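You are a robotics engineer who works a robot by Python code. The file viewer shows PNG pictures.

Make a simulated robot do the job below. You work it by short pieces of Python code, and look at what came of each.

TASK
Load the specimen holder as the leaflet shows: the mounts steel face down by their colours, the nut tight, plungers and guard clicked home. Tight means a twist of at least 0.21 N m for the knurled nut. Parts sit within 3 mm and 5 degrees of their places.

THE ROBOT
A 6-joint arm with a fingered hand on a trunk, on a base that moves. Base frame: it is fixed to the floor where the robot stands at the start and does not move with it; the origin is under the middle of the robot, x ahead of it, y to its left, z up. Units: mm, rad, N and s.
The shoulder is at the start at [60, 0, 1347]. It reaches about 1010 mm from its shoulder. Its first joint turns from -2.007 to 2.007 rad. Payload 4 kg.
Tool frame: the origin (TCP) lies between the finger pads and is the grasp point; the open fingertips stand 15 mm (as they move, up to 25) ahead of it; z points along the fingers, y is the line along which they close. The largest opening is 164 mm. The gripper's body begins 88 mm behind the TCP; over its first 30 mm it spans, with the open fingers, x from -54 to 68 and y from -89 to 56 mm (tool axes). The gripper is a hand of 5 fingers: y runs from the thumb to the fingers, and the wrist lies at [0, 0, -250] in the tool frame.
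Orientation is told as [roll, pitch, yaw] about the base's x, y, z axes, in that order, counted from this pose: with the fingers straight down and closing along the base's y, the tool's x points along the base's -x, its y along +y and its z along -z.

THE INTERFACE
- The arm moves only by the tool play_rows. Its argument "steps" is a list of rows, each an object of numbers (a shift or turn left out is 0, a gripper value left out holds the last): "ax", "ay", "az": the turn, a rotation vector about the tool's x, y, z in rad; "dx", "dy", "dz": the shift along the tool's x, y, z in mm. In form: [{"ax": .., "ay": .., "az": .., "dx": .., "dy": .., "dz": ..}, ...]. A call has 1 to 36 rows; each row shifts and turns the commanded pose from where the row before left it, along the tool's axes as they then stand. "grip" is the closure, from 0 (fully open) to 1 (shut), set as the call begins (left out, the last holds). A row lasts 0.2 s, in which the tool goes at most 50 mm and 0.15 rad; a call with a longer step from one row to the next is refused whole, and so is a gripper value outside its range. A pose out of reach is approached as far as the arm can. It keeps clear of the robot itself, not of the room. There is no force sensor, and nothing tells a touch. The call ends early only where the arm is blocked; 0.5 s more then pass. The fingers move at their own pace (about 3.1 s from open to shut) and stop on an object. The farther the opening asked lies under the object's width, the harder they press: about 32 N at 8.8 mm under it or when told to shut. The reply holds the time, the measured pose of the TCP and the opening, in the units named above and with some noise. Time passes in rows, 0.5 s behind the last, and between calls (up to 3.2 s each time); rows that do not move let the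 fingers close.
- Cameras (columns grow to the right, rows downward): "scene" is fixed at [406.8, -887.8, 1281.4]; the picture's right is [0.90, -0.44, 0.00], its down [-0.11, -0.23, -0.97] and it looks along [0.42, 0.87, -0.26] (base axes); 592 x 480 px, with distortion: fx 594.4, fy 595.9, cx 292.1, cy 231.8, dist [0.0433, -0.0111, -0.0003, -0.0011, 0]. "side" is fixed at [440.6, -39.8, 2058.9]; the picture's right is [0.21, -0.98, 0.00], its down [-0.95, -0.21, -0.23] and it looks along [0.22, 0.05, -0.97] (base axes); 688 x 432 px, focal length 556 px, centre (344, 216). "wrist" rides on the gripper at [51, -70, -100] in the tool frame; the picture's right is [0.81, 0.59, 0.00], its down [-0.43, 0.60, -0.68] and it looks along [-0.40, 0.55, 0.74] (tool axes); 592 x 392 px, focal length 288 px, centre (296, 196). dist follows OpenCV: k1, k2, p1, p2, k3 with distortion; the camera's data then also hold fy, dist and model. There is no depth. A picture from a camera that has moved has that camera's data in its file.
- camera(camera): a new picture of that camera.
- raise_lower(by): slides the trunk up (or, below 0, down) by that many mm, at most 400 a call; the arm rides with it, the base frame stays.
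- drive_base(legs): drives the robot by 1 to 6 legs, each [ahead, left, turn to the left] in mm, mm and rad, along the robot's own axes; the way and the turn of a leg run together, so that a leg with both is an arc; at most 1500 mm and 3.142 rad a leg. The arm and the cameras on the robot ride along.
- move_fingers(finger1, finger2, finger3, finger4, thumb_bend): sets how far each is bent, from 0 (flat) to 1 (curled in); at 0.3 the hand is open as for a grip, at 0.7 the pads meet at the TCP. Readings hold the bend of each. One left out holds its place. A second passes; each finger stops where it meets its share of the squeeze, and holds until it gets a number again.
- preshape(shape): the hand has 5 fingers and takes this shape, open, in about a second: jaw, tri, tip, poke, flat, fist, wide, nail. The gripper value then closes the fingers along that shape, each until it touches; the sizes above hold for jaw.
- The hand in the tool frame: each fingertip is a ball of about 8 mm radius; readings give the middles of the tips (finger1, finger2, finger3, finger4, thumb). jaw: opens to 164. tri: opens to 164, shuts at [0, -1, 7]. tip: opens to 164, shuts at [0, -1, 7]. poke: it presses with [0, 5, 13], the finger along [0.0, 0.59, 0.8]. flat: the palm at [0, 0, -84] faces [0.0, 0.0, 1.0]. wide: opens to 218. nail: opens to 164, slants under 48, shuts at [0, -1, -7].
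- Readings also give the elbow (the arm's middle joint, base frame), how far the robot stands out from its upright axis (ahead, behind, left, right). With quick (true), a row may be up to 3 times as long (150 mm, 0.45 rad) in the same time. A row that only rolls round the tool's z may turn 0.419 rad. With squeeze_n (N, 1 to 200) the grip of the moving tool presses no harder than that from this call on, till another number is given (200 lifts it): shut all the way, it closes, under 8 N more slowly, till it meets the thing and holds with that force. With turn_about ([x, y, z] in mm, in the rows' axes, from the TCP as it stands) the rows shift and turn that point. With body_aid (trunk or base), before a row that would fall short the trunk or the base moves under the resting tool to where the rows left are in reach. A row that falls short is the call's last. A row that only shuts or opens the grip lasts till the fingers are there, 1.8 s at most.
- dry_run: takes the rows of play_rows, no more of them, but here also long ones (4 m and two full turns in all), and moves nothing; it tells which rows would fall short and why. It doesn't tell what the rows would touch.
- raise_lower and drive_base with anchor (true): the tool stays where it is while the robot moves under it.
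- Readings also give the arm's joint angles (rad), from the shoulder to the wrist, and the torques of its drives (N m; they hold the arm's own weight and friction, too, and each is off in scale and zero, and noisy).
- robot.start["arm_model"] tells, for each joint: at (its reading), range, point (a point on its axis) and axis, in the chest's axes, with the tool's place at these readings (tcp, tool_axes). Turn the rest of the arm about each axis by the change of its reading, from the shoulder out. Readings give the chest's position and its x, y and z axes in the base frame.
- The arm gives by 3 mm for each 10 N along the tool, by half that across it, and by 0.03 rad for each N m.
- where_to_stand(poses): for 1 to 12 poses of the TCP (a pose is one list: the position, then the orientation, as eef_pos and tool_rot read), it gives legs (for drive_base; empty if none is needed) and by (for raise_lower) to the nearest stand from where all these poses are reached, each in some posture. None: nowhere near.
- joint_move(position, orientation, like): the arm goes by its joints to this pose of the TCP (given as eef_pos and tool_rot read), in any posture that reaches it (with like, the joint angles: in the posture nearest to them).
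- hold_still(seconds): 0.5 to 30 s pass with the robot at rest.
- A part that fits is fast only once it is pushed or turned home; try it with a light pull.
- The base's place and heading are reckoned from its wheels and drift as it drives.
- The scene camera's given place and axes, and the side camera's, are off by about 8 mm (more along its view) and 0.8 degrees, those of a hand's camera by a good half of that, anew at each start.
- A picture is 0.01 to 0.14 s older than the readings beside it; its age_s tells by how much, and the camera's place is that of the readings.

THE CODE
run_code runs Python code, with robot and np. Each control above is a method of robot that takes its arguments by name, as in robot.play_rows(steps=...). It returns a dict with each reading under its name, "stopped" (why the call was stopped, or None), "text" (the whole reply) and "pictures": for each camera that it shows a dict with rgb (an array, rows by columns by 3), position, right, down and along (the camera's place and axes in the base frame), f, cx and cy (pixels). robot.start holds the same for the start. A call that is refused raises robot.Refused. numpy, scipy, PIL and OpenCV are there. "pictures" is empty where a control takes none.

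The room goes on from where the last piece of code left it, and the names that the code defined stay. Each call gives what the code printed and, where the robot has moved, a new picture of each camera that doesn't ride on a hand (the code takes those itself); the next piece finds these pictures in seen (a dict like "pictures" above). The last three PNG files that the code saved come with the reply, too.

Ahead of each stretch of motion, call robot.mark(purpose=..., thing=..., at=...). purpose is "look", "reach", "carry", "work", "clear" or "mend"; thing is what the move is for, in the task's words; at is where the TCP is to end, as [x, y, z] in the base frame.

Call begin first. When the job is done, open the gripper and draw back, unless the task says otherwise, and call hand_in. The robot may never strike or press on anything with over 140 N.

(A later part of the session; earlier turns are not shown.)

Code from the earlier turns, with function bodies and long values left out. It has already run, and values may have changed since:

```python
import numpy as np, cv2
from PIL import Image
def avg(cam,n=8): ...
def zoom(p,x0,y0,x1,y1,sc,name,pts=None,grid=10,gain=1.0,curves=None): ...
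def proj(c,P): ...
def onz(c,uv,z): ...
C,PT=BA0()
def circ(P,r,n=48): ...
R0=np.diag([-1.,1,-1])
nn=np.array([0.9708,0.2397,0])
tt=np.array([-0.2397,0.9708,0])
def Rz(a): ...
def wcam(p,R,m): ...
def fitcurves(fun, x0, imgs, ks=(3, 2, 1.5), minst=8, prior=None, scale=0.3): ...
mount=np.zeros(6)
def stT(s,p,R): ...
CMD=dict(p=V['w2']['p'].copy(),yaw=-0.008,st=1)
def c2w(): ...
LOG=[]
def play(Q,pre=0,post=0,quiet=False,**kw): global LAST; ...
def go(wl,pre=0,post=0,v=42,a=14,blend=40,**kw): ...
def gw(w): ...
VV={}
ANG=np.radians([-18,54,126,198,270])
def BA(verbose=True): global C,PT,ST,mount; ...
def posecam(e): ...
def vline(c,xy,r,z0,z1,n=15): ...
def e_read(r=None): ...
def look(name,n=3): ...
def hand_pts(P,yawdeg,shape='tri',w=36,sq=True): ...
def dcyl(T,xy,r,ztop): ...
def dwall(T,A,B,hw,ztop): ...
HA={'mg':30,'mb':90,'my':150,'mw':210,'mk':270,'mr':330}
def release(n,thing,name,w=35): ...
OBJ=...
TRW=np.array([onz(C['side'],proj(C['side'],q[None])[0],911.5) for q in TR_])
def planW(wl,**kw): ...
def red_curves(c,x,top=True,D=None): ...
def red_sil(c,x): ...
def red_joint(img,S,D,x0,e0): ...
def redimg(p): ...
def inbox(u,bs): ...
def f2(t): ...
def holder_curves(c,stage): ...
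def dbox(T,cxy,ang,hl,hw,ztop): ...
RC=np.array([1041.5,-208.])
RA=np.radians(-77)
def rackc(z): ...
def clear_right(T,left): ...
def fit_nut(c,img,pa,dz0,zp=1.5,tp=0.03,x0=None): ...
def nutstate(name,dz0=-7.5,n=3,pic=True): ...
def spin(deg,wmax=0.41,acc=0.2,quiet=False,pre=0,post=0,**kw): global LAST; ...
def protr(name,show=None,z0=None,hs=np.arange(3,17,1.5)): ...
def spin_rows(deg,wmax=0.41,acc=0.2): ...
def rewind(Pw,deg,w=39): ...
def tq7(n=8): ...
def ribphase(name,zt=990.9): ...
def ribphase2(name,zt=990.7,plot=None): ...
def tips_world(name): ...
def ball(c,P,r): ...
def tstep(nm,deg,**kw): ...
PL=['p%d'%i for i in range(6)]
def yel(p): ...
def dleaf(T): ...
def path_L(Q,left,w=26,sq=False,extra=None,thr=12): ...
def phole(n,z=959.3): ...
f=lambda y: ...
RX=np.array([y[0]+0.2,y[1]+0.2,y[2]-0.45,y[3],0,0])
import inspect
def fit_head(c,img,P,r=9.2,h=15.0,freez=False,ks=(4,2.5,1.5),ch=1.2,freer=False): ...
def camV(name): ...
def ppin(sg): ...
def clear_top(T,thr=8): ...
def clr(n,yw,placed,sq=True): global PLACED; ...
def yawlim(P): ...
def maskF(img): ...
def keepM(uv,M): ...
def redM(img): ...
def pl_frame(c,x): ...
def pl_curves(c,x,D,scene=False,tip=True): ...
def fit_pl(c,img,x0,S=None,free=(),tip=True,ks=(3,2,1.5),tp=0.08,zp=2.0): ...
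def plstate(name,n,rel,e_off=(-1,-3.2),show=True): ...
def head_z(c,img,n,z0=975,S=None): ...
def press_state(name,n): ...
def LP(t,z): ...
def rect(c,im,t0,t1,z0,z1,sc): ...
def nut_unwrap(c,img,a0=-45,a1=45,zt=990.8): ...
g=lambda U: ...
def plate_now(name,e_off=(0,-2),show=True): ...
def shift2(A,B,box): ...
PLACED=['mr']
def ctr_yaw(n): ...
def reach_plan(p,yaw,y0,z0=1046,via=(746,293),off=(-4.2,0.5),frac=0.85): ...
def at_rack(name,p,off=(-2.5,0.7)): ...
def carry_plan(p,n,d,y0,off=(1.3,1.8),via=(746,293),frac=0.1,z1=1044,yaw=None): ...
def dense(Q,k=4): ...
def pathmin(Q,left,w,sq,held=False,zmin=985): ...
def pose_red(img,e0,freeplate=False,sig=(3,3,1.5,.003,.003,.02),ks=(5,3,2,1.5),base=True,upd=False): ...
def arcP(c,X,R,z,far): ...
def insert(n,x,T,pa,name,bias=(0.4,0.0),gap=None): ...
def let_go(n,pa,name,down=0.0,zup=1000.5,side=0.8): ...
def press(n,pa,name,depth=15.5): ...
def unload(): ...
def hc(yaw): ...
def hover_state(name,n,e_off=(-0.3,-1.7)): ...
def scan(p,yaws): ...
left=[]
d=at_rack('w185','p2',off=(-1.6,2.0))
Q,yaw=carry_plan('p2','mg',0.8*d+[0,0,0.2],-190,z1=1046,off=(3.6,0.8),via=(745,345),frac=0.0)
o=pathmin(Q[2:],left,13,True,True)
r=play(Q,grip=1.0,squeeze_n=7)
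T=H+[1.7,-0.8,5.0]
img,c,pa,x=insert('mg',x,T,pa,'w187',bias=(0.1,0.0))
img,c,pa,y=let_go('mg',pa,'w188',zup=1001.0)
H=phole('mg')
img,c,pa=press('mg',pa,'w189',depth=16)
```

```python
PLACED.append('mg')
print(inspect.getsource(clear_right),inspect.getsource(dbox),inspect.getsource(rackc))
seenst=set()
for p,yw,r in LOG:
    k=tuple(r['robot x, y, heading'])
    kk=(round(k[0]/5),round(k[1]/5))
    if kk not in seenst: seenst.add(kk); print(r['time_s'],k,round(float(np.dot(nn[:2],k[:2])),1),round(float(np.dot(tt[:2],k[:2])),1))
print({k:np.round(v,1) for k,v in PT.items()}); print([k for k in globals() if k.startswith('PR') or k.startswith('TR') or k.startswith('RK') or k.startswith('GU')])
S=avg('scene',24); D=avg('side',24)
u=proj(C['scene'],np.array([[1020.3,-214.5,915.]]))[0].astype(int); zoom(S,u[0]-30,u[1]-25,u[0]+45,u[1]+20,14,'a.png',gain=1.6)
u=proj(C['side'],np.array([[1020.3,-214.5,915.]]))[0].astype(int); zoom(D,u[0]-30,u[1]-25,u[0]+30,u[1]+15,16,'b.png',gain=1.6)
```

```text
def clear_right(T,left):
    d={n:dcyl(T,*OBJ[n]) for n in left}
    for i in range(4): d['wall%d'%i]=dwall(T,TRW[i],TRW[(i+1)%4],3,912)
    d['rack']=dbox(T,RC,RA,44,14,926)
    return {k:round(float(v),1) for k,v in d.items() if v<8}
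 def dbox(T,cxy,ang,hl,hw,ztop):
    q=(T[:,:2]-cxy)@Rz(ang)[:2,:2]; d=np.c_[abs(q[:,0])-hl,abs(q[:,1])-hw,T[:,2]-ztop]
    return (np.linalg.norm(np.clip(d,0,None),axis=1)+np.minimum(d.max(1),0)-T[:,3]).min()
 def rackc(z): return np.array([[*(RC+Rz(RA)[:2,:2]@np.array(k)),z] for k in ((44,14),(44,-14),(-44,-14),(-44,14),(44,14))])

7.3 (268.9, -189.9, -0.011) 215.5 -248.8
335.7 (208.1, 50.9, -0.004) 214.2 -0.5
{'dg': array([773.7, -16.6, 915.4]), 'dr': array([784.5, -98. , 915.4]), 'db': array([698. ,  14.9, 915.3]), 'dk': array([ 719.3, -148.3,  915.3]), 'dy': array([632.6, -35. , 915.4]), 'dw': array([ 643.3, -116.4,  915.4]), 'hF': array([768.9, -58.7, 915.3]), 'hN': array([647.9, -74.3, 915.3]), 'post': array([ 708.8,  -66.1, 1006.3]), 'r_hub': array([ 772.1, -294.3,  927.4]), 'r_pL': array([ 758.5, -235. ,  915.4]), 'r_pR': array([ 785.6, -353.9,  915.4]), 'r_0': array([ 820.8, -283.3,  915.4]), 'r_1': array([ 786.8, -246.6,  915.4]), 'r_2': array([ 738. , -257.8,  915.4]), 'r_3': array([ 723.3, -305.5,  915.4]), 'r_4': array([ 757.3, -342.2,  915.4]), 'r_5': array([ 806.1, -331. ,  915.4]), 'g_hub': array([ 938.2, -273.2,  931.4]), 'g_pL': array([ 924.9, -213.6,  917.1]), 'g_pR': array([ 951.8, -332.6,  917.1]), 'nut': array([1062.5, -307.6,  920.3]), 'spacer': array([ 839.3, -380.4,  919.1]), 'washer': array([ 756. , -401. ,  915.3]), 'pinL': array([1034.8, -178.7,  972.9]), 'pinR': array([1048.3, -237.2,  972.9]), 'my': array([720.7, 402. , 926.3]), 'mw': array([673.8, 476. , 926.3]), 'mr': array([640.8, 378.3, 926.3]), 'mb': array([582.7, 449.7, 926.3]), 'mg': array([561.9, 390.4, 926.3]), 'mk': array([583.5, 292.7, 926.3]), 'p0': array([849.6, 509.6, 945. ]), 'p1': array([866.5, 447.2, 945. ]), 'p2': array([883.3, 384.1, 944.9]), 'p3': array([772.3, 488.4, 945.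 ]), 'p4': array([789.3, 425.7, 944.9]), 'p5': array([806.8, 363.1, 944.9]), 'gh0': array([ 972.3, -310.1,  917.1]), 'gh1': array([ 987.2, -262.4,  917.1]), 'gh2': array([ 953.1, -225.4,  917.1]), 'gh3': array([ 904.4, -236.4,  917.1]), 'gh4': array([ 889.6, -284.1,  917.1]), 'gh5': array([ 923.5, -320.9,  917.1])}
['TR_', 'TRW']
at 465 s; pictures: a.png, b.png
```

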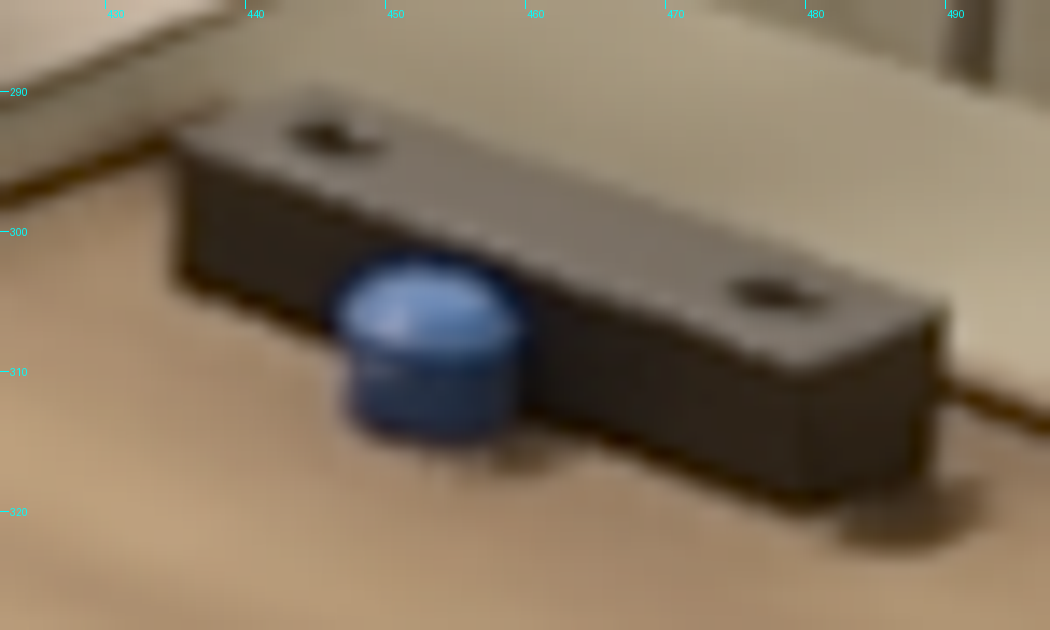

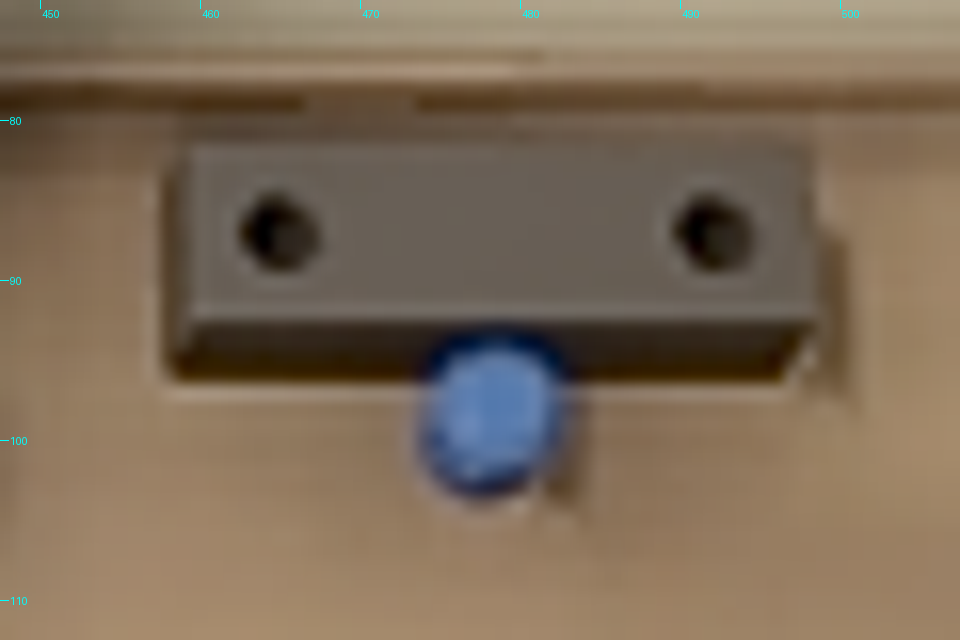

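```python
G0=np.array([1020.3,-214.5,915.]); L=[]
def camAny(k):
    V=VV[k]
    if 'e' in V and 'w' in V: return camV(k)
    p,R=stT(ST[V['st']],V['p'],V['R']); return wcam(p,R,mount)
for k,V in VV.items():
    try: cc=camAny(k)
    except Exception: continue
    u=proj(cc,G0[None])[0]; dist=np.linalg.norm(G0-cc['t'])
    if 25<u[0]<567 and 25<u[1]<367 and dist<330:
        a=V['img']['rgb'][int(u[1])-25:int(u[1])+25,int(u[0])-25:int(u[0])+25].astype(float); nb=((a[...,2]>a[...,0]*1.25+4)&(a[...,2]>a[...,1]*1.15)).sum()
        if nb>80: L.append((int(nb),k,round(dist),u.round().astype(int),round(np.degrees(np.arctan2(*(cc['t']-G0)[[1,0]])))))
L.sort(key=lambda q:-q[0]); print(L[:14]); print(OBJ['guard'],RC,np.degrees(RA))
ims=[]
for nb,k,dist,u,az in L[:8]:
    a=VV[k]['img']['rgb']; a=np.pad(a,((40,40),(40,40),(0,0)))[u[1]:u[1]+80,u[0]:u[0]+80]; ims.append(np.array(Image.fromarray(g(a)).resize((400,400),Image.BICUBIC)))
while len(ims)<8: ims.append(np.zeros_like(ims[0]))
Image.fromarray(np.vstack([np.hstack(ims[:4]),np.hstack(ims[4:])])).save('a.png')
```

```text
[(1423, 'w33', 154, array([305,  67]), -104), (1112, 'w32', 180, array([303,  45]), -104), (947, 'w26', 177, array([359, 146]), -94), (924, 'w25', 179, array([363, 149]), -93), (790, 'w13', 223, array([395, 287]), -147), (774, 'w12', 223, array([395, 287]), -147), (764, 'w16', 222, array([395, 288]), -147), (760, 'w10', 226, array([393, 281]), -147), (748, 'w24', 204, array([351, 120]), -94), (739, 'w14', 227, array([392, 277]), -147), (735, 'w27', 201, array([352, 123]), -94), (731, 'w15', 227, array([392, 277]), -147), (705, 'w17', 229, array([390, 271]), -147), (698, 'w6', 228, array([392, 272]), -147)]
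(array([1020.3, -214.5,    0. ]), 9.5, 925) [1041.5 -208. ] -77.0
at 465 s; pictures: a.png
```

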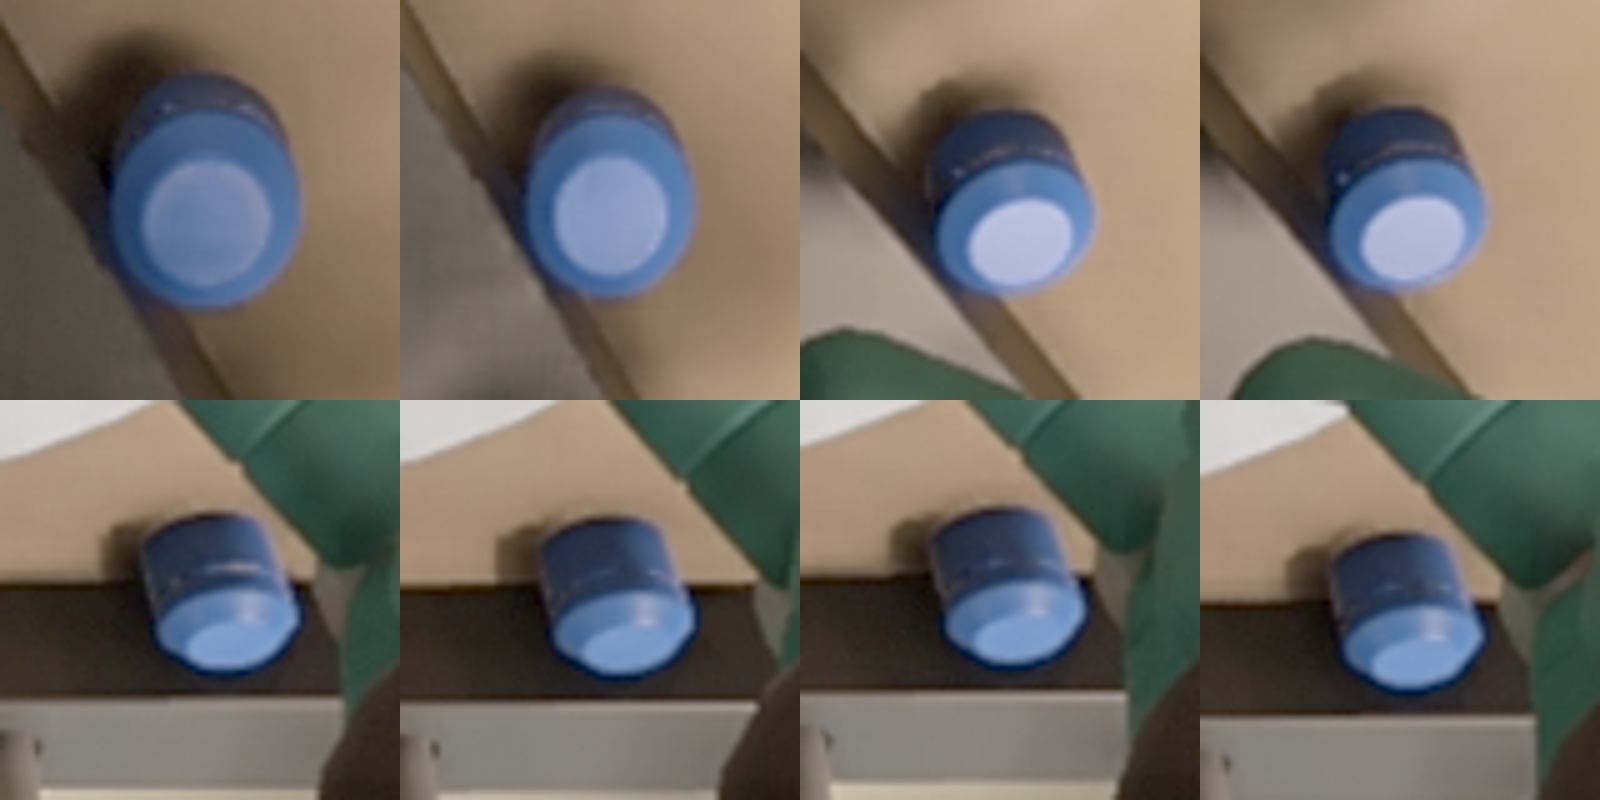

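```python
names=['w33','w32','w26','w25','w13']; cams=[camAny(k) for k in names]; imgs=[VV[k]['img'] for k in names]
def g_curves(c,xy,G):
    rt,zt,r,zs,zb=G
    return [proj(c,circ([xy[0],xy[1],zt],rt,40)),proj(c,arcP(c,xy,r,zs,False)),proj(c,arcP(c,xy,r-0.3,zb+0.4,False))]+vline(c,xy,r,zb+2,zs-1,8)
def rack_lines(c,gap,ang,xy,r,zb,ztop):
    nrm=np.array([np.cos(ang),np.sin(ang)]); tg=np.array([-nrm[1],nrm[0]]); P0=np.array(xy)+nrm*(r+gap); s=np.r_[np.linspace(-38,-14,14)]; s2=-s[::-1]
    return [proj(c,np.c_[P0+np.outer(ss,tg),np.full(len(ss),z)]) for ss in (s,s2) for z in (ztop,zb)]
def offc(c,d): cc=dict(c); cc['t']=c['t']+d; return cc
# starting offsets from the flat top's centre in each picture
cen={'w33':(207,222),'w32':(611-400,217),'w26':(1021-800,242),'w25':(1412-1200,239),'w13':(226,647-400)}
U0={k:u for nb,k,dist,u,az in L}; d0=[]
for k,cc in zip(names,cams):
    px=U0[k]-40+np.array(cen[k])/5-0.4; P=onz(cc,px,924.); d0.append(np.r_[G0[:2]-P[:2],0]); print(k,P.round(1))
def fG(y):
    out=[]
    for i,cc in enumerate(cams):
        c2=offc(cc,y[8+3*i:11+3*i]); out+=[(i,u,None,None) for u in g_curves(c2,G0[:2],y[:5])]
        out+=[(i,u,keepM(u,maskF(imgs[i])),None) for u in rack_lines(c2,y[5],y[6],G0[:2],y[2],y[4],y[7])]
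    return out
y0=np.r_[6.2,924,9.3,921,906.8,2.5,np.radians(13),926,np.ravel(d0)]
y,inf=fitcurves(fG,y0,imgs,ks=(4,3,2,1.5),minst=5,prior=lambda y:np.r_[(y[4]-906.8)/1.0,y[10::3]/1.0,(y[7]-926)/2])
print(y[:6].round(2),np.degrees(y[6]).round(1),y[7].round(2),y[8:].reshape(-1,3).round(1),inf['med'])
ims=[]
for i in (0,2,4):
    u=U0[names[i]]; zoom(imgs[i],max(u[0]-50,0),max(u[1]-50,0),u[0]+50,max(u[1]-50,0)+100,5,'t.png',gain=1.7,curves=[q[1] for q in fG(y) if q[0]==i],grid=0); ims.append(np.array(Image.open('t.png')))
Image.fromarray(np.hstack(ims)).save('a.png')
```

```text
w33 [1019.9 -215.4  924. ]
w32 [1019.3 -215.1  924. ]
w26 [1019.9 -214.6  924. ]
w25 [1020.5 -215.4  924. ]
w13 [1016.  -215.4  924. ]
[5.8300e+00 9.2273e+02 8.9900e+00 9.1994e+02 9.0670e+02 6.6000e-01] 12.7 926.19 [[ 0.3  0.4 -0. ]
 [ 1.   0.5 -1. ]
 [ 0.3 -1.   0. ]
 [-0.1 -0.3  0.1]
 [-1.9 -3.9  3.1]] 0.15
at 465 s; pictures: t.png, a.png
```

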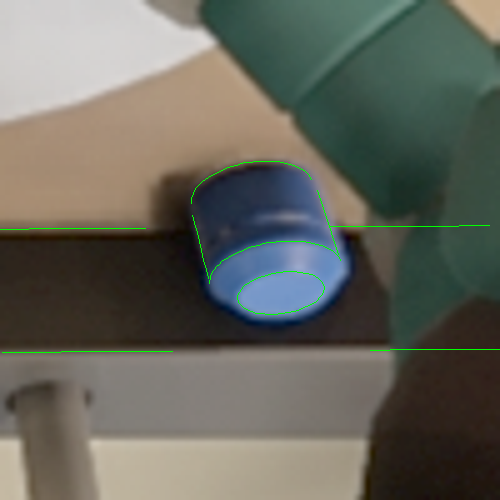

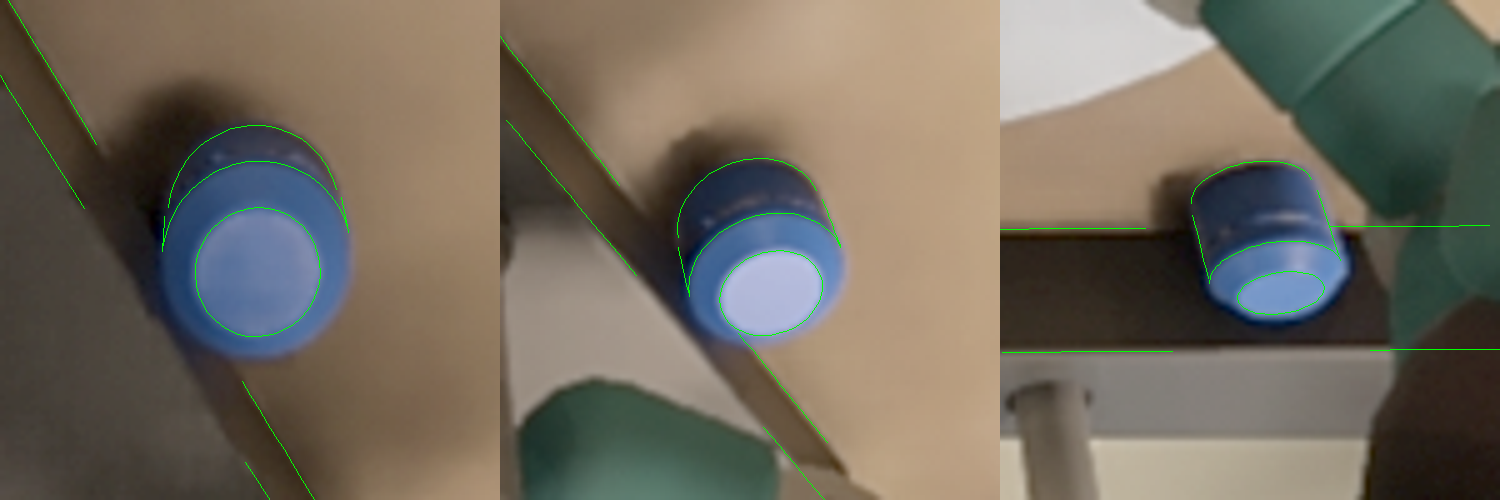

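```python
GDIM=[5.83,922.73,9.0,919.94,906.7]
pc,yc=c2w(); yaw=np.degrees(yc)
robot.mark(purpose='clear',thing='brass plunger',at=[float(pc[0]),float(pc[1]),1060.])
r=go([[pc[0],pc[1],1060,yaw]],v=22,a=7)
r0=r
robot.mark(purpose='reach',thing='blue guard',at=[1025.,-213.,930.])
r=robot.drive_base(legs=[[39.0,-129.0,0.0]]); print(r['text'][:900]); LAST=r
print(np.array(r['eef_pos'])-r0['eef_pos'],np.array(r['robot x, y, heading'])-r0['robot x, y, heading'],r['tool_rot'],r0['tool_rot'])
```

```text
t 466.8 rows 7 cmd(w) [ 752.1  -37.9 1060. ] -234.4 read-cmd [-3.7  3.2  0.4] [0.005 0.001] -0.011 w 0.2 tq [0.31, -16.55, 0.51, -7.21, -0.07, -0.08, 0.21]
time_s: 468.6
eef_pos: [791.0, -164.1, 1060.1]
tool_rot: [0.002, 0.0, 2.187]
grip_width: 0.2
shape: tri
bend: [0.27, 0.7, 0.69, 0.27, 0.71]
fingertips: [[89.0, -28.4, 5.9], [3.4, 1.0, 8.1], [-4.9, 0.1, 9.1], [-89.3, -28.8, 5.1], [-0.2, -0.7, 2.8]]
joint angles: [0.18, 0.424, 0.0, 1.946, -0.002, 0.77, 2.347]
joint torques: [0.34, -17.62, 0.37, -6.76, -0.02, -0.23, 0.15]
elbow: [484.9, -107.8, 1573.3]
trunk travel left (down, up): [-797.0, 193.0]
robot x, y, heading: [249.0, -79.8, 0.003]
stands out: [662.0, 343.0, 308.0, 308.0]
chest position: [248.5, -77.5, 1267.2]
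chest axes: [[1.0, 0.0016, -0.0016], [-0.0016, 1.0, -0.0002], [0.0016, 0.0002, 1.0]]
[ 4.040e+01 -1.271e+02 -1.000e-01] [ 4.090e+01 -1.307e+02  7.000e-03] [0.002, 0.0, 2.187] [0.005, 0.001, 2.18]
at 469 s; pictures: scene, side
```

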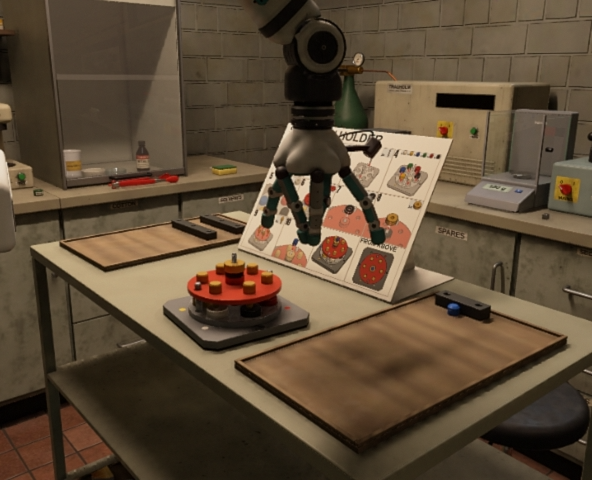

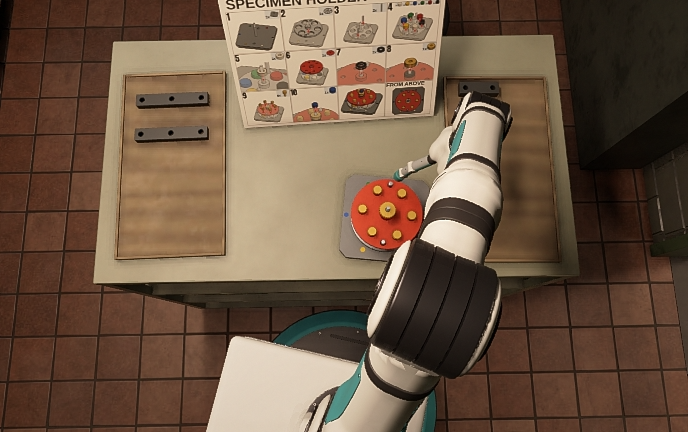

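```python
CMD['p']=np.array(r['eef_pos'],float)+[0.5,-0.8,0]; CMD['yaw']=r['tool_rot'][2]-2*np.pi+0.001; CMD['st']=3; ST[3]=ST[2].copy(); LOG.append((CMD['p'].copy(),CMD['yaw'],r))
img,c,pa=look('w190',6)
Image.fromarray(img['rgb']).resize((1184,784),Image.BICUBIC).save('w.png')
e0=e_read(); e0[:2]+=(0.5,-1.7); e0[5]=0
zoom(img,250,100,592,392,3.5,'a.png',curves=[proj(posecam(e0),circ(phole(n,974.2),8.2)) for n in HA]+red_curves(posecam(e0),RX,top=False)[:1],gain=1.3,grid=20)
```

```text
at 469 s; pictures: w.png, a.png
```

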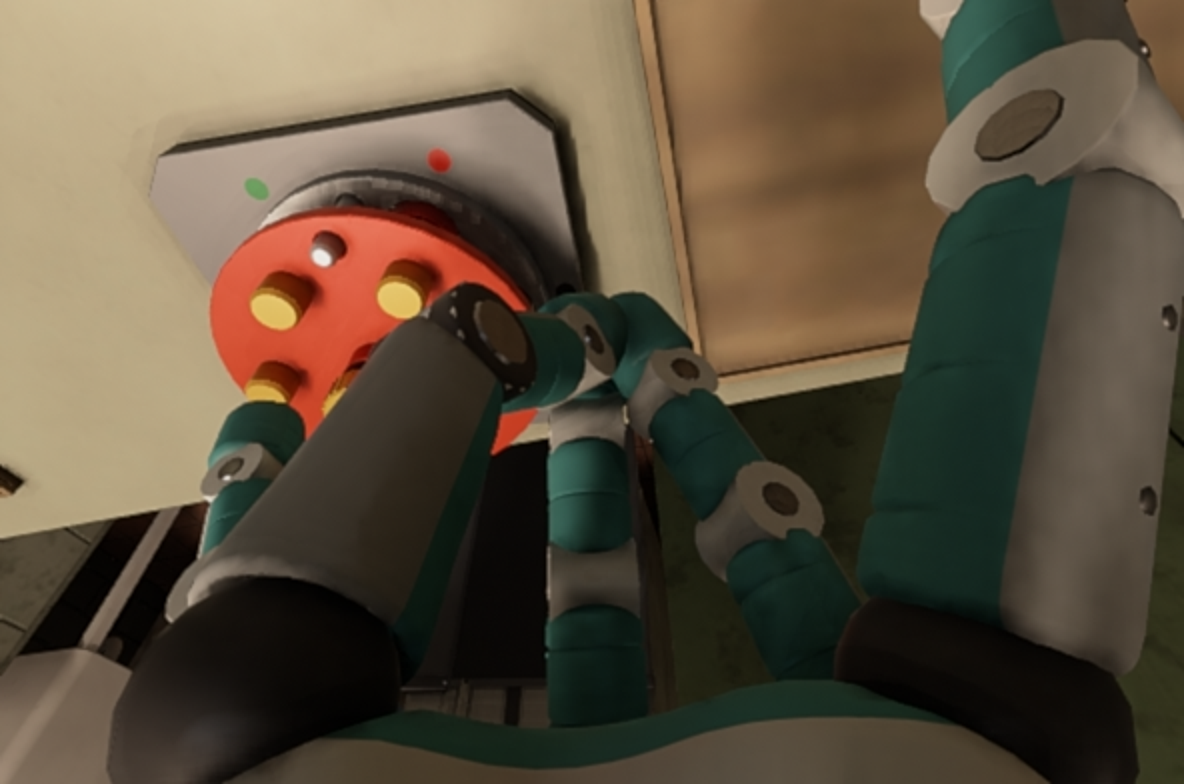

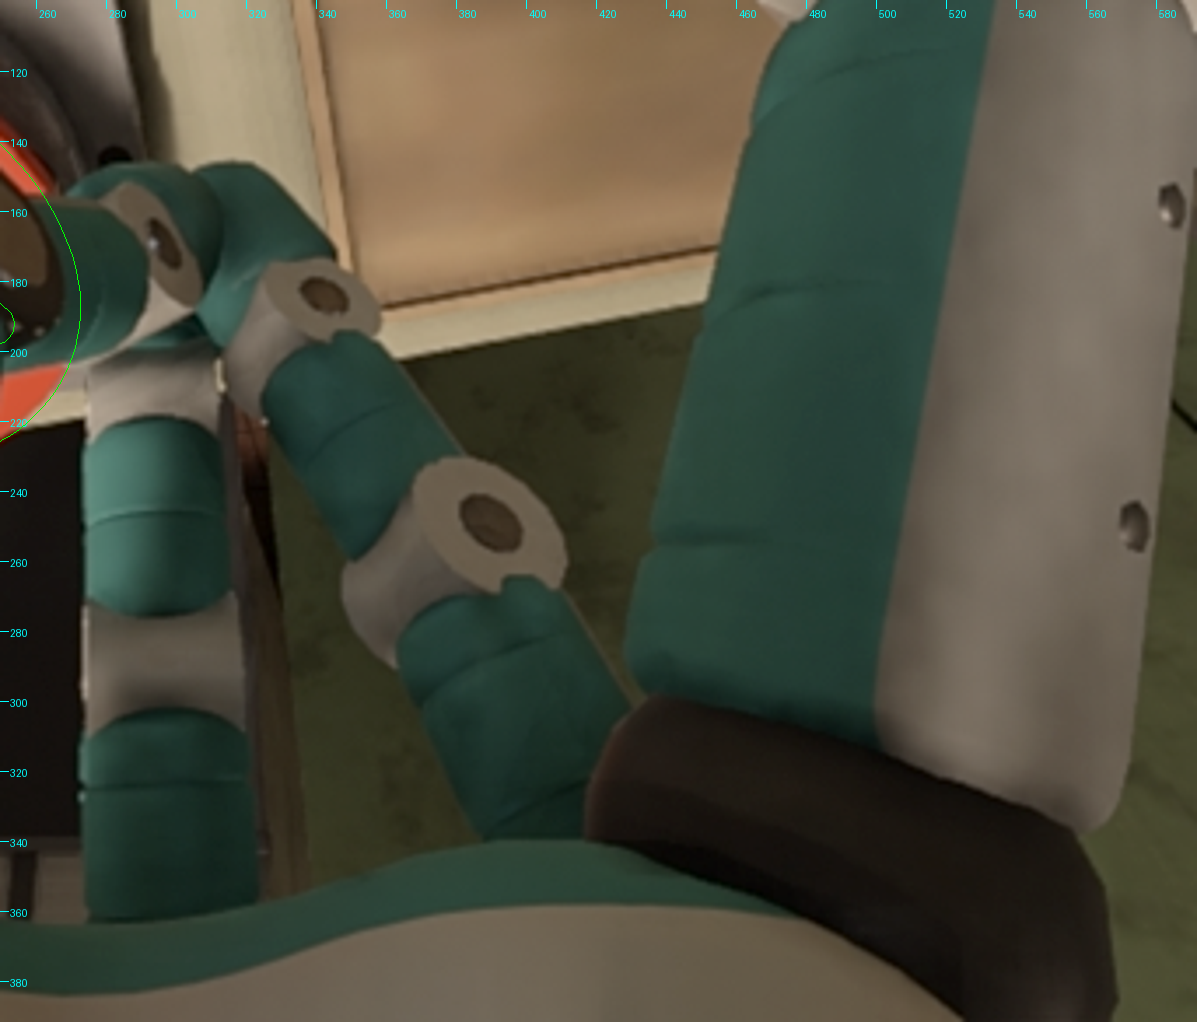

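```python
e,c,pa,cv=pose_red(img,e0,ks=(8,5,3,2,1.5),sig=(5,5,1.5,.002,.002,.02)); VV['w190']['e']=e
for m in ('mg','mr'): head_z(c,img,m,z0=974.3)
zoom(img,60,30,310,240,4,'a.png',curves=cv,gain=1.3,grid=20)
print(pa, c2w())
OBJ['guard']=(np.array([1020.2,-215.0,0.]),9.0,922.7)
uu_=np.array([np.cos(np.radians(12.8)),np.sin(np.radians(12.8))]); RC=OBJ['guard'][0][:2]+uu_*(9.8+14)+np.array([-uu_[1],uu_[0]])*1.6; print(RC)
def pathR(Q,w,sq=False,f3flat=False):
    best={}
    for q in dense(Q,3):
        p,R=stT(ST[CMD['st']],q[:3],Rz(q[3])@R0); yw=np.degrees(q[3]+ST[CMD['st']][3]); T=hand_pts(p,yw,'tri',w,sq) if not f3flat else hand2(p,yw,w)
        d=clear_top(T,99); d['leaf']=dleaf(T); d['rack']=dbox(T,RC,RA,44,14,926.2); d['guard']=dcyl(T,*OBJ['guard'])
        for i in range(4): d['wall%d'%i]=dwall(T,TRW[i],TRW[(i+1)%4],3,912)
        for k,v in d.items():
            if v<best.get(k,(99,))[0]: best[k]=(round(float(v),1),tuple(int(round(s)) for s in p),round(yw))
    out={k:v for k,v in best.items() if v[0]<(45 if k=='leaf' else 16)}; print(out); return out
def hand2(P,yawdeg,w):
    r=w/2+10.3; act=[(r,11.5),(r+15.5,-2.5),(54+0.33*(w-30),-37),(45,-83)]; idle=[(119,-7),(104,-23),(80,-50),(45,-83)]; out=[]
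    for k in range(5):
        ch=np.array(act if k in (1,4) else idle,float); q=np.concatenate([np.linspace(a,b,12) for a,b in zip(ch[:-1],ch[1:])])
        out.append(np.c_[q[:,0]*np.cos(ANG[k]),q[:,0]*np.sin(ANG[k]),q[:,1],np.full(len(q),10.3)])
    out.append(np.array([[55,-76,-112,22],[0,0,-125,45]]+[[35*np.cos(a),35*np.sin(a),-100,20] for a in ANG]))
    T=np.concatenate(out); T[:,:3]=np.array(P)+T[:,:3]@(Rz(np.radians(yawdeg))@R0).T; return T
GP=np.r_[OBJ['guard'][0][:2]+4.6*uu_,930.0]
for w in (29,22,16): T=hand2(GP,-5.2,w); print(w,'rack',dbox(T,RC,RA,44,14,926.2).round(1),'guard',dcyl(T,*OBJ['guard']).round(1),'leaf',dleaf(T).round(),[dwall(T,TRW[i],TRW[(i+1)%4],3,912).round(1) for i in range(4)])
```

```text
pose e [-0.31 -1.65 -1.04] [-0.0008  0.0037 -0.0084] read [ 1.4 -1.4 -1.3] plate 4.83 [708.35 -66.83] 0.16 270
mg top-hole [ 0.03  0.08 14.72] 0.15
mr top-hole [-0.02 -0.03 14.6 ] 0.13
[ 789.20066374 -164.2089928  1059.32177363] (array([ 789.50625282, -162.56028668, 1060.36351911]), np.float64(-4.093755670445081))
[1043.05407704 -208.16690679]
29 rack 2.5 guard 4.5 leaf 31.0 [np.float64(38.7), np.float64(83.3), np.float64(235.9), np.float64(28.0)]
22 rack 1.4 guard 1.1 leaf 31.0 [np.float64(38.7), np.float64(83.3), np.float64(235.9), np.float64(30.9)]
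16 rack 0.5 guard -1.9 leaf 31.0 [np.float64(38.7), np.float64(83.3), np.float64(235.9), np.float64(33.4)]
at 469 s; pictures: a.png
```

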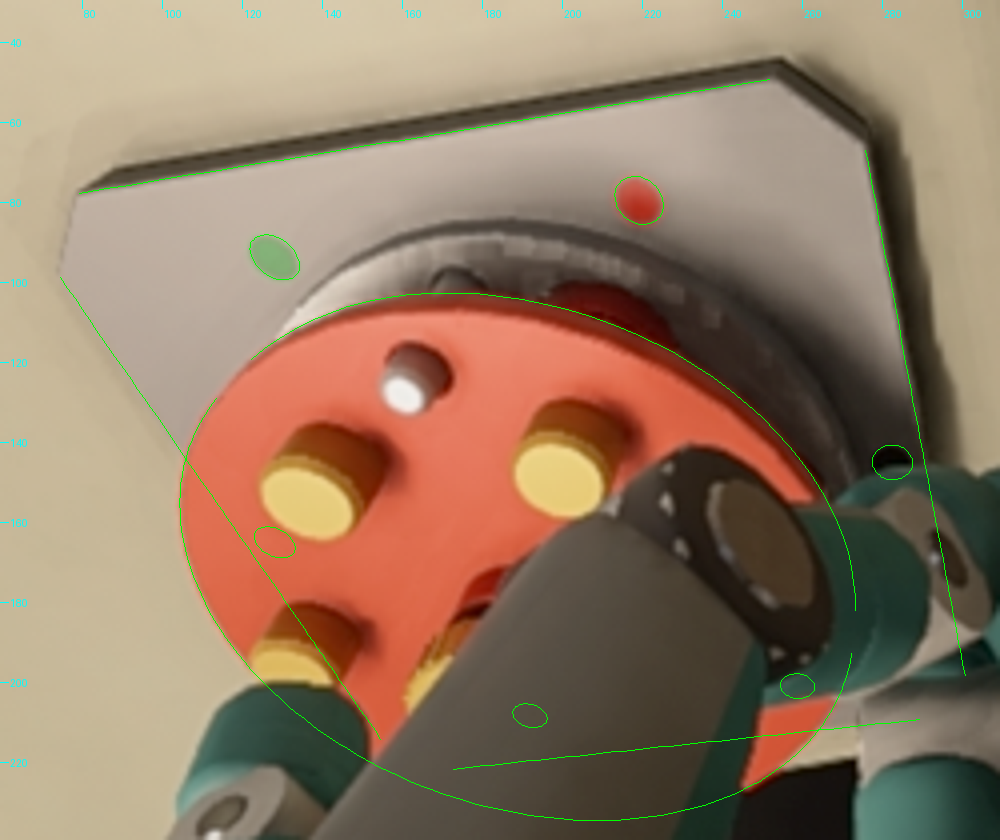

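```python
pc,yc=c2w(); GY=-4.7; hv=GP+[0.7,3.2,0]
wl=[[872,-235,1045,-25],[hv[0],hv[1]-4,1000,GY],[hv[0],hv[1],969,GY]]
Q=planW(wl,v=42,a=11,blend=[45,14],wmax=0.24); print(len(Q),np.abs(np.diff(Q[:,3])).max()); o=pathR(np.r_[[np.r_[CMD['p'],CMD['yaw']]],Q],29,True)
assert o.get('leaf',(99,))[0]>22 and min(v[0] for v in o.values())>8
robot.mark(purpose='reach',thing='blue guard',at=[float(v) for v in GP])
try: r=play(Q,grip=gw(29),squeeze_n=6)
except robot.Refused as ex:
    print('refused',ex); Q=planW(wl,v=42,a=11,blend=[45,14],wmax=0.145); print(len(Q)); r=play(Q,grip=gw(29),squeeze_n=6)
img,c,pa=look('w191',6); print(r['bend'],r['fingertips'])
zoom(img,200,60,400,260,5,'a.png',gain=1.5,curves=g_curves(c,OBJ['guard'][0][:2]+[0.7,3.2],GDIM))
```

```text
23 0.2393352907600903
{}
Traceback (most recent call last):
  File "code226", line 4, in <module>
    assert o.get('leaf',(99,))[0]>22 and min(v[0] for v in o.values())>8
                                         ~~~^^^^^^^^^^^^^^^^^^^^^^^^^^
ValueError: min() iterable argument is empty
at 469 s; pictures: scene, side
```

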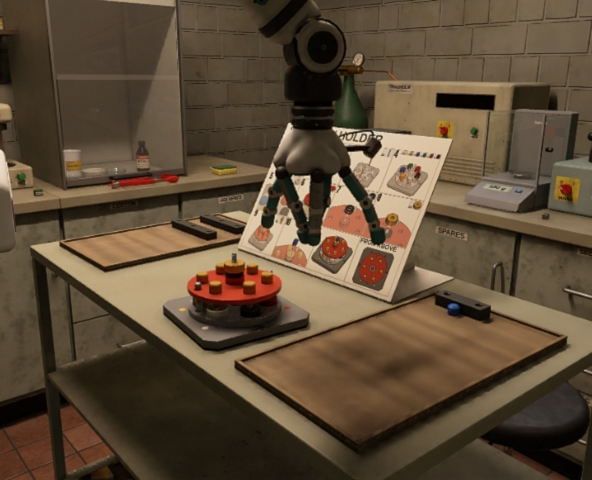

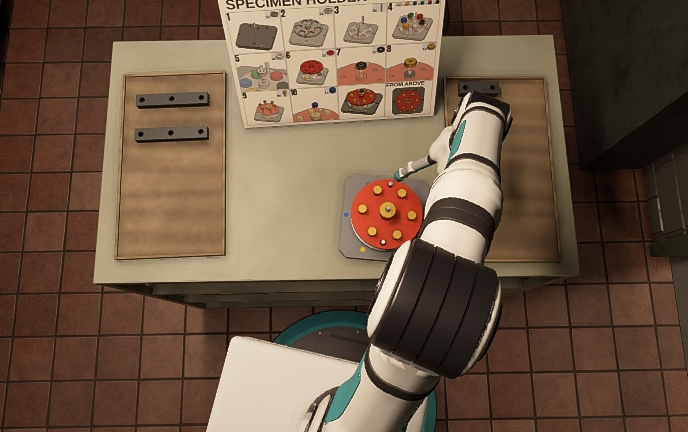

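```python
robot.mark(purpose='reach',thing='blue guard',at=[float(v) for v in GP])
try: r=play(Q,grip=gw(29),squeeze_n=6)
except robot.Refused as ex:
    print('refused',ex); Q=planW(wl,v=42,a=11,blend=[45,14],wmax=0.145); print(len(Q)); r=play(Q,grip=gw(29),squeeze_n=6)
img,c,pa=look('w191',6); print(r['bend'],r['fingertips'])
zoom(img,200,60,400,260,5,'a.png',gain=1.5,curves=g_curves(c,OBJ['guard'][0][:2]+[0.7,3.2],GDIM))
```

```text
refused row 3 steps farther than a row can; nothing moved
34
t 475.7 rows 34 cmd(w) [1025.4 -210.8  969. ] -4.7 read-cmd [ 0.9 -0.3 -0.8] [-0.002  0.002] 0.0 w 27.8 tq [0.97, -29.11, 0.54, -8.43, -0.16, -0.19, 0.14]
[0.0, 0.63, 0.63, 0.0, 0.63] [[113.3, -36.3, -11.4], [12.7, 18.0, 7.0], [-13.4, 18.1, 7.1], [-111.2, -36.2, -8.6], [-0.9, -21.4, 6.9]]
at 476 s; pictures: scene, side, a.png
```

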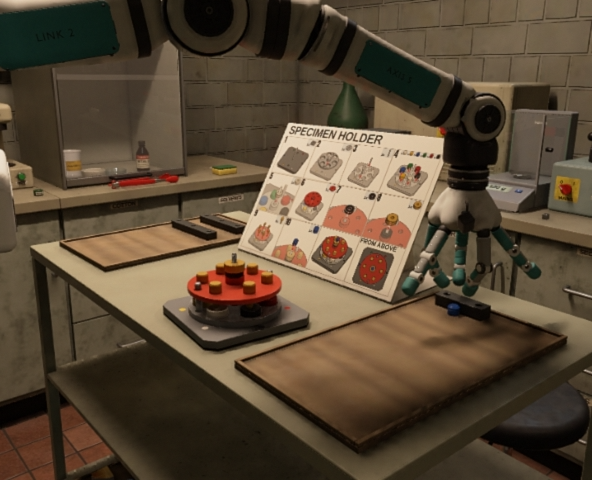

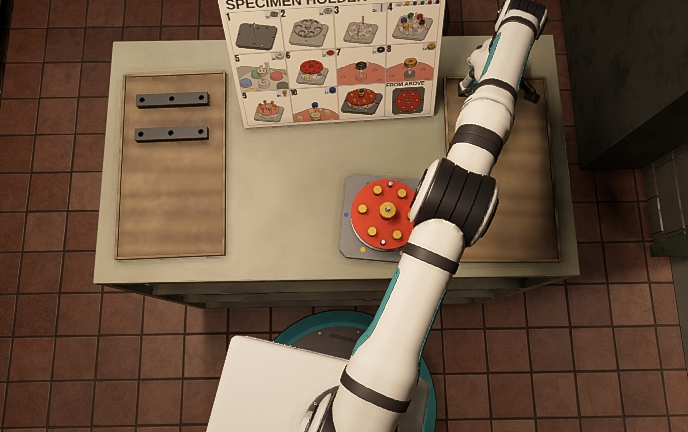

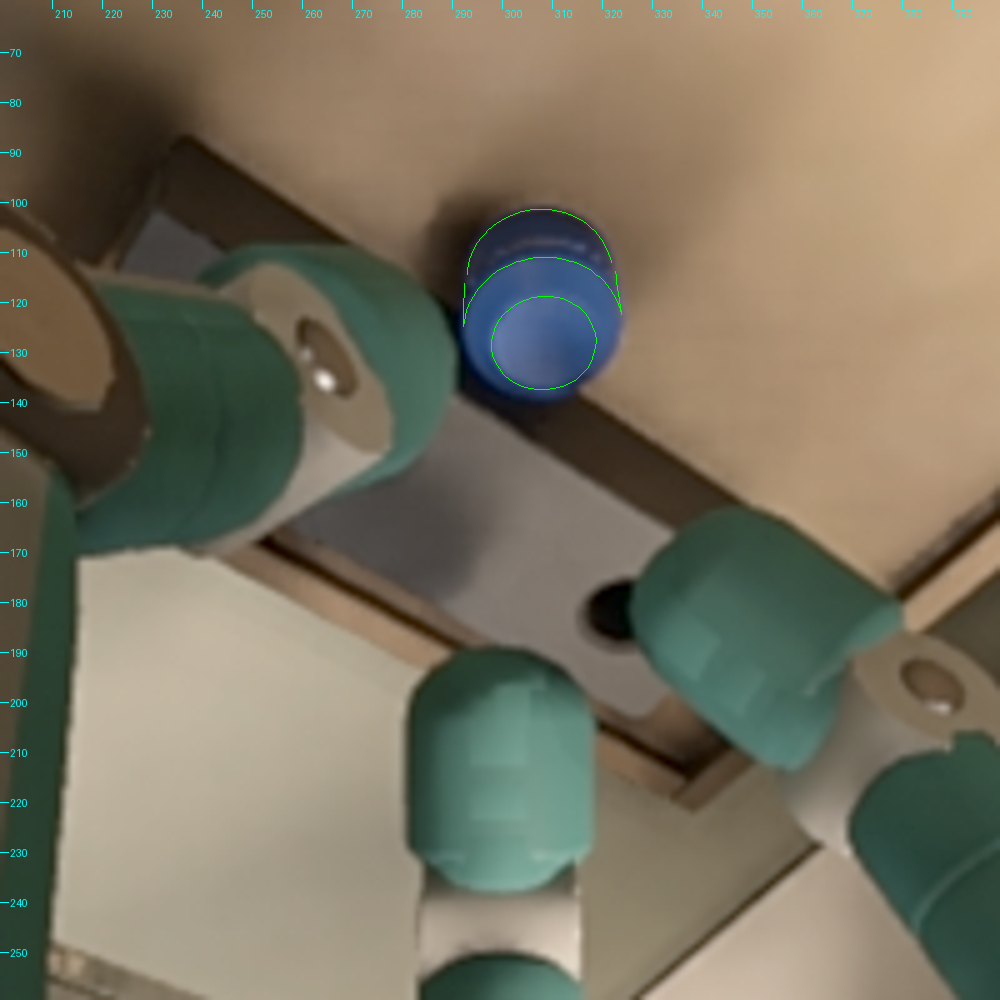

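```python
def fit_guard_rack(c,img,xy0,rack=True):
    Mf=maskF(img)&~(img['rgb'][...,2].astype(float)>img['rgb'][...,1]*1.12)
    Mf=cv2.morphologyEx(Mf.astype(np.uint8),cv2.MORPH_OPEN,np.ones((9,9),np.uint8))>0
    def f(y):
        G=np.array(GDIM)+[0,y[2],0,y[2],y[2]]
        L=g_curves(c,y[:2],G)+([*rack_lines(c,y[3],y[4],y[:2],9.0,G[4],926.2+y[2])] if rack else [])
        return [(0,u,keepM(u,Mf),None) for u in L]
    y0=np.r_[xy0,0,0.8,np.radians(13)]
    y,inf=fitcurves(f,y0,[img],ks=(4,2.5,1.5),minst=4,prior=lambda y:np.r_[y[2]/1.0,(y[3]-0.8)/2,(y[4]-y0[4])/0.05])
    print('guard',y[:3].round(2),'gap',y[3].round(2),'ang',np.degrees(y[4]).round(1),inf['med'],inf['n']); return y,[q[1] for q in f(y)]
y,cv=fit_guard_rack(c,img,[1020.9,-211.8]); print('pa',pa.round(2),'hand-guard',(pa[:2]-y[:2]).round(2),'along u',((pa[:2]-y[:2])@uu_).round(2))
zoom(img,220,70,380,200,6,'a.png',gain=1.5,curves=cv)
r=robot.move_fingers(finger3=0.0); LAST=r; print(r['bend'],r['fingertips'],r['grip_width'],np.array(r['eef_pos'])-CMD['p'])
img,c,pa=look('w192',6)
y,cv=fit_guard_rack(c,img,y[:2]); print('pa',pa.round(2),'hand-guard',(pa[:2]-y[:2]).round(2),'along u',((pa[:2]-y[:2])@uu_).round(2))
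zoom(img,200,60,400,260,5,'b.png',gain=1.5,curves=cv)
```

```text
guard [ 1.02061e+03 -2.12070e+02  2.60000e-01] gap 0.67 ang 13.2 0.1 170
pa [1027.69 -211.55  966.93] hand-guard [7.09 0.52] along u 7.03
[0.0, 0.63, 0.55, 0.0, 0.63] [[113.3, -36.3, -11.4], [12.7, 18.0, 7.0], [-21.0, 28.9, 10.7], [-111.2, -36.2, -8.6], [-0.9, -21.4, 6.9]] 100.4 [ 0.80802442 -0.77041817 -0.87435059]
guard [ 1.02058e+03 -2.12060e+02  1.70000e-01] gap 0.65 ang 13.3 0.08 167
pa [1027.59 -212.05  966.83] hand-guard [7.02 0.01] along u 6.84
at 477 s; pictures: scene, side, a.png, b.png
```

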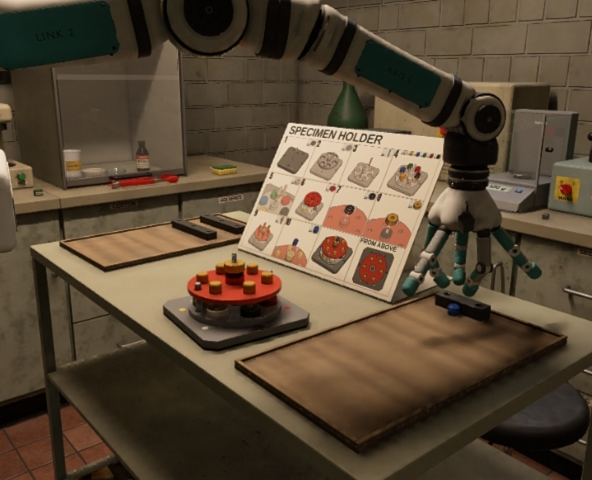

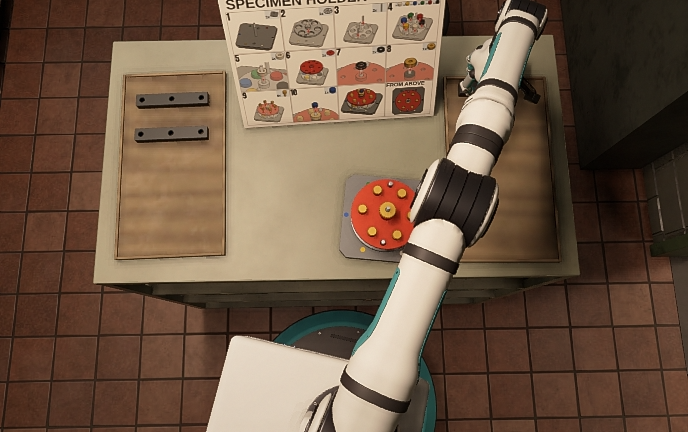

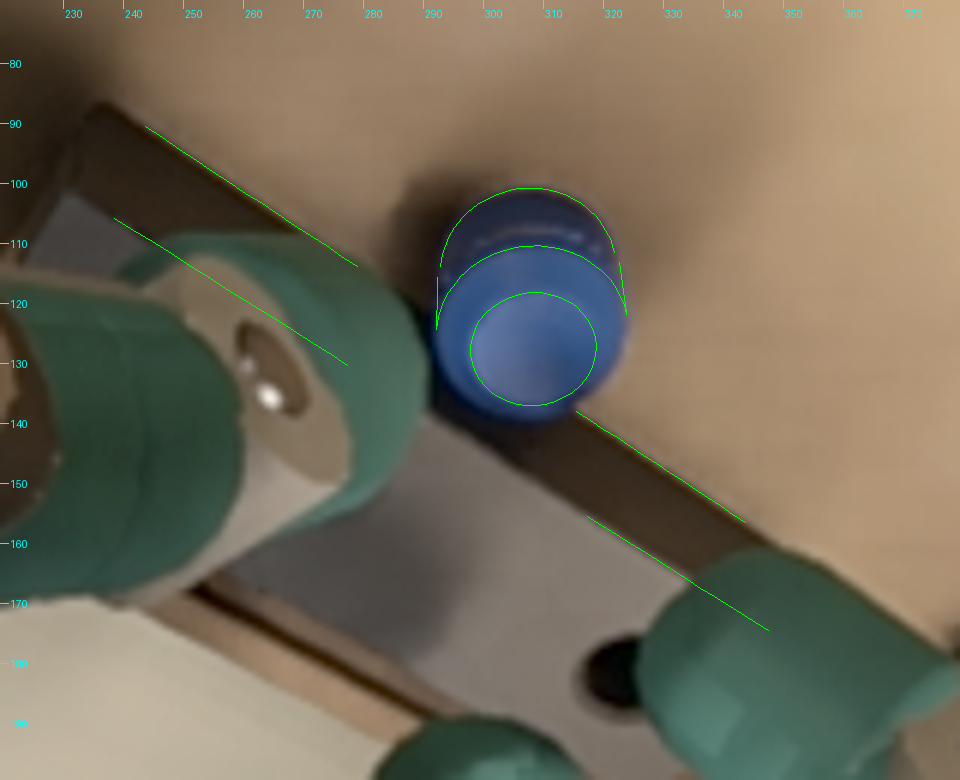

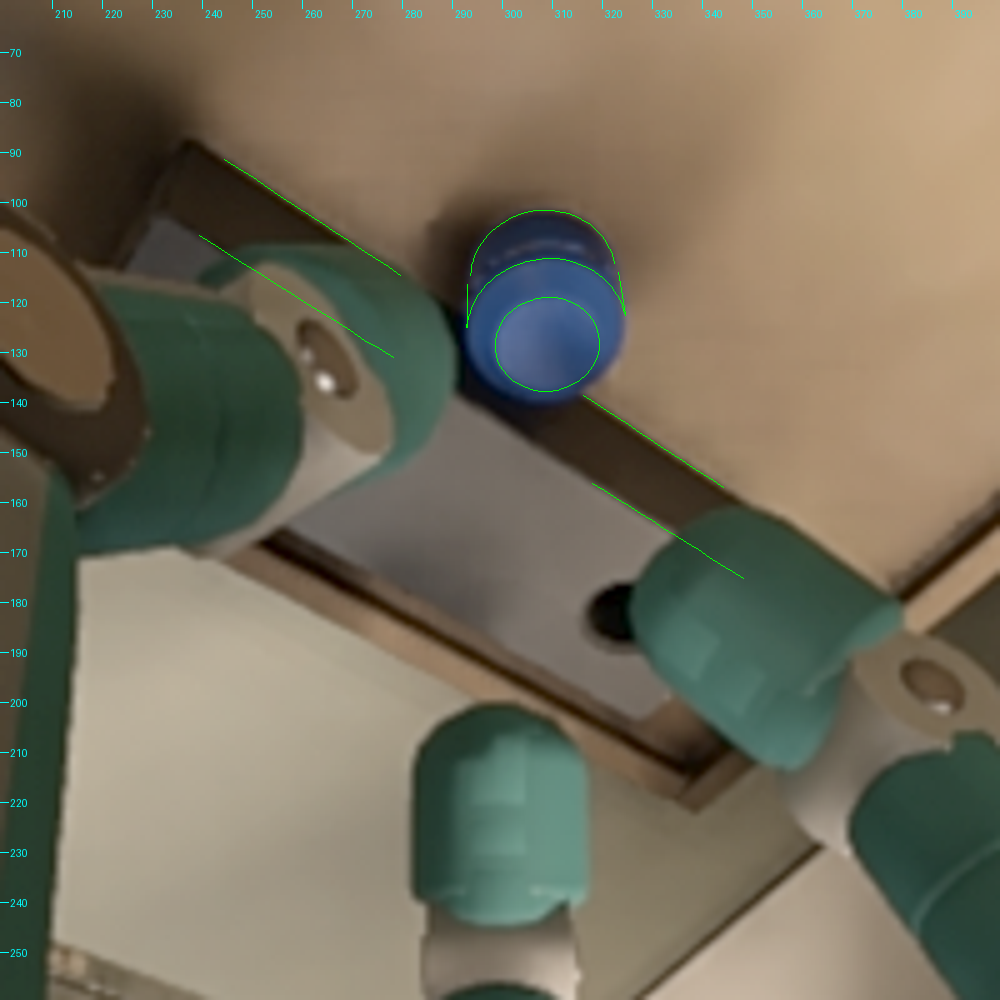

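```python
print(r['text'])
q=robot.camera(camera='wrist'); print({k:q[k] for k in q if k in('time_s','bend','fingertips','grip_width','shape')})
Image.fromarray(q['pictures']['wrist']['rgb']).resize((1184,784),Image.BICUBIC).save('w.png')
```

```text
time_s: 477.0
eef_pos: [1028.1, -214.2, 967.8]
tool_rot: [-0.003, -0.001, -0.086]
grip_width: 100.4
shape: fingers
bend: [0.0, 0.63, 0.55, 0.0, 0.63]
fingertips: [[113.3, -36.3, -11.4], [12.7, 18.0, 7.0], [-21.0, 28.9, 10.7], [-111.2, -36.2, -8.6], [-0.9, -21.4, 6.9]]
joint angles: [0.188, 1.232, 0.0, 0.756, -0.002, 1.15, -1.672]
joint torques: [0.33, -28.84, 0.56, -8.49, -0.16, -0.07, 0.17]
elbow: [648.1, -142.3, 1347.2]
trunk travel left (down, up): [-797.0, 193.0]
robot x, y, heading: [249.0, -79.8, 0.003]
stands out: [902.0, 343.0, 308.0, 308.0]
chest position: [248.9, -77.3, 1268.6]
chest axes: [[1.0, 0.0017, -0.0025], [-0.0017, 1.0, -0.0003], [0.0025, 0.0003, 1.0]]
{}
at 477 s; pictures: w.png
```

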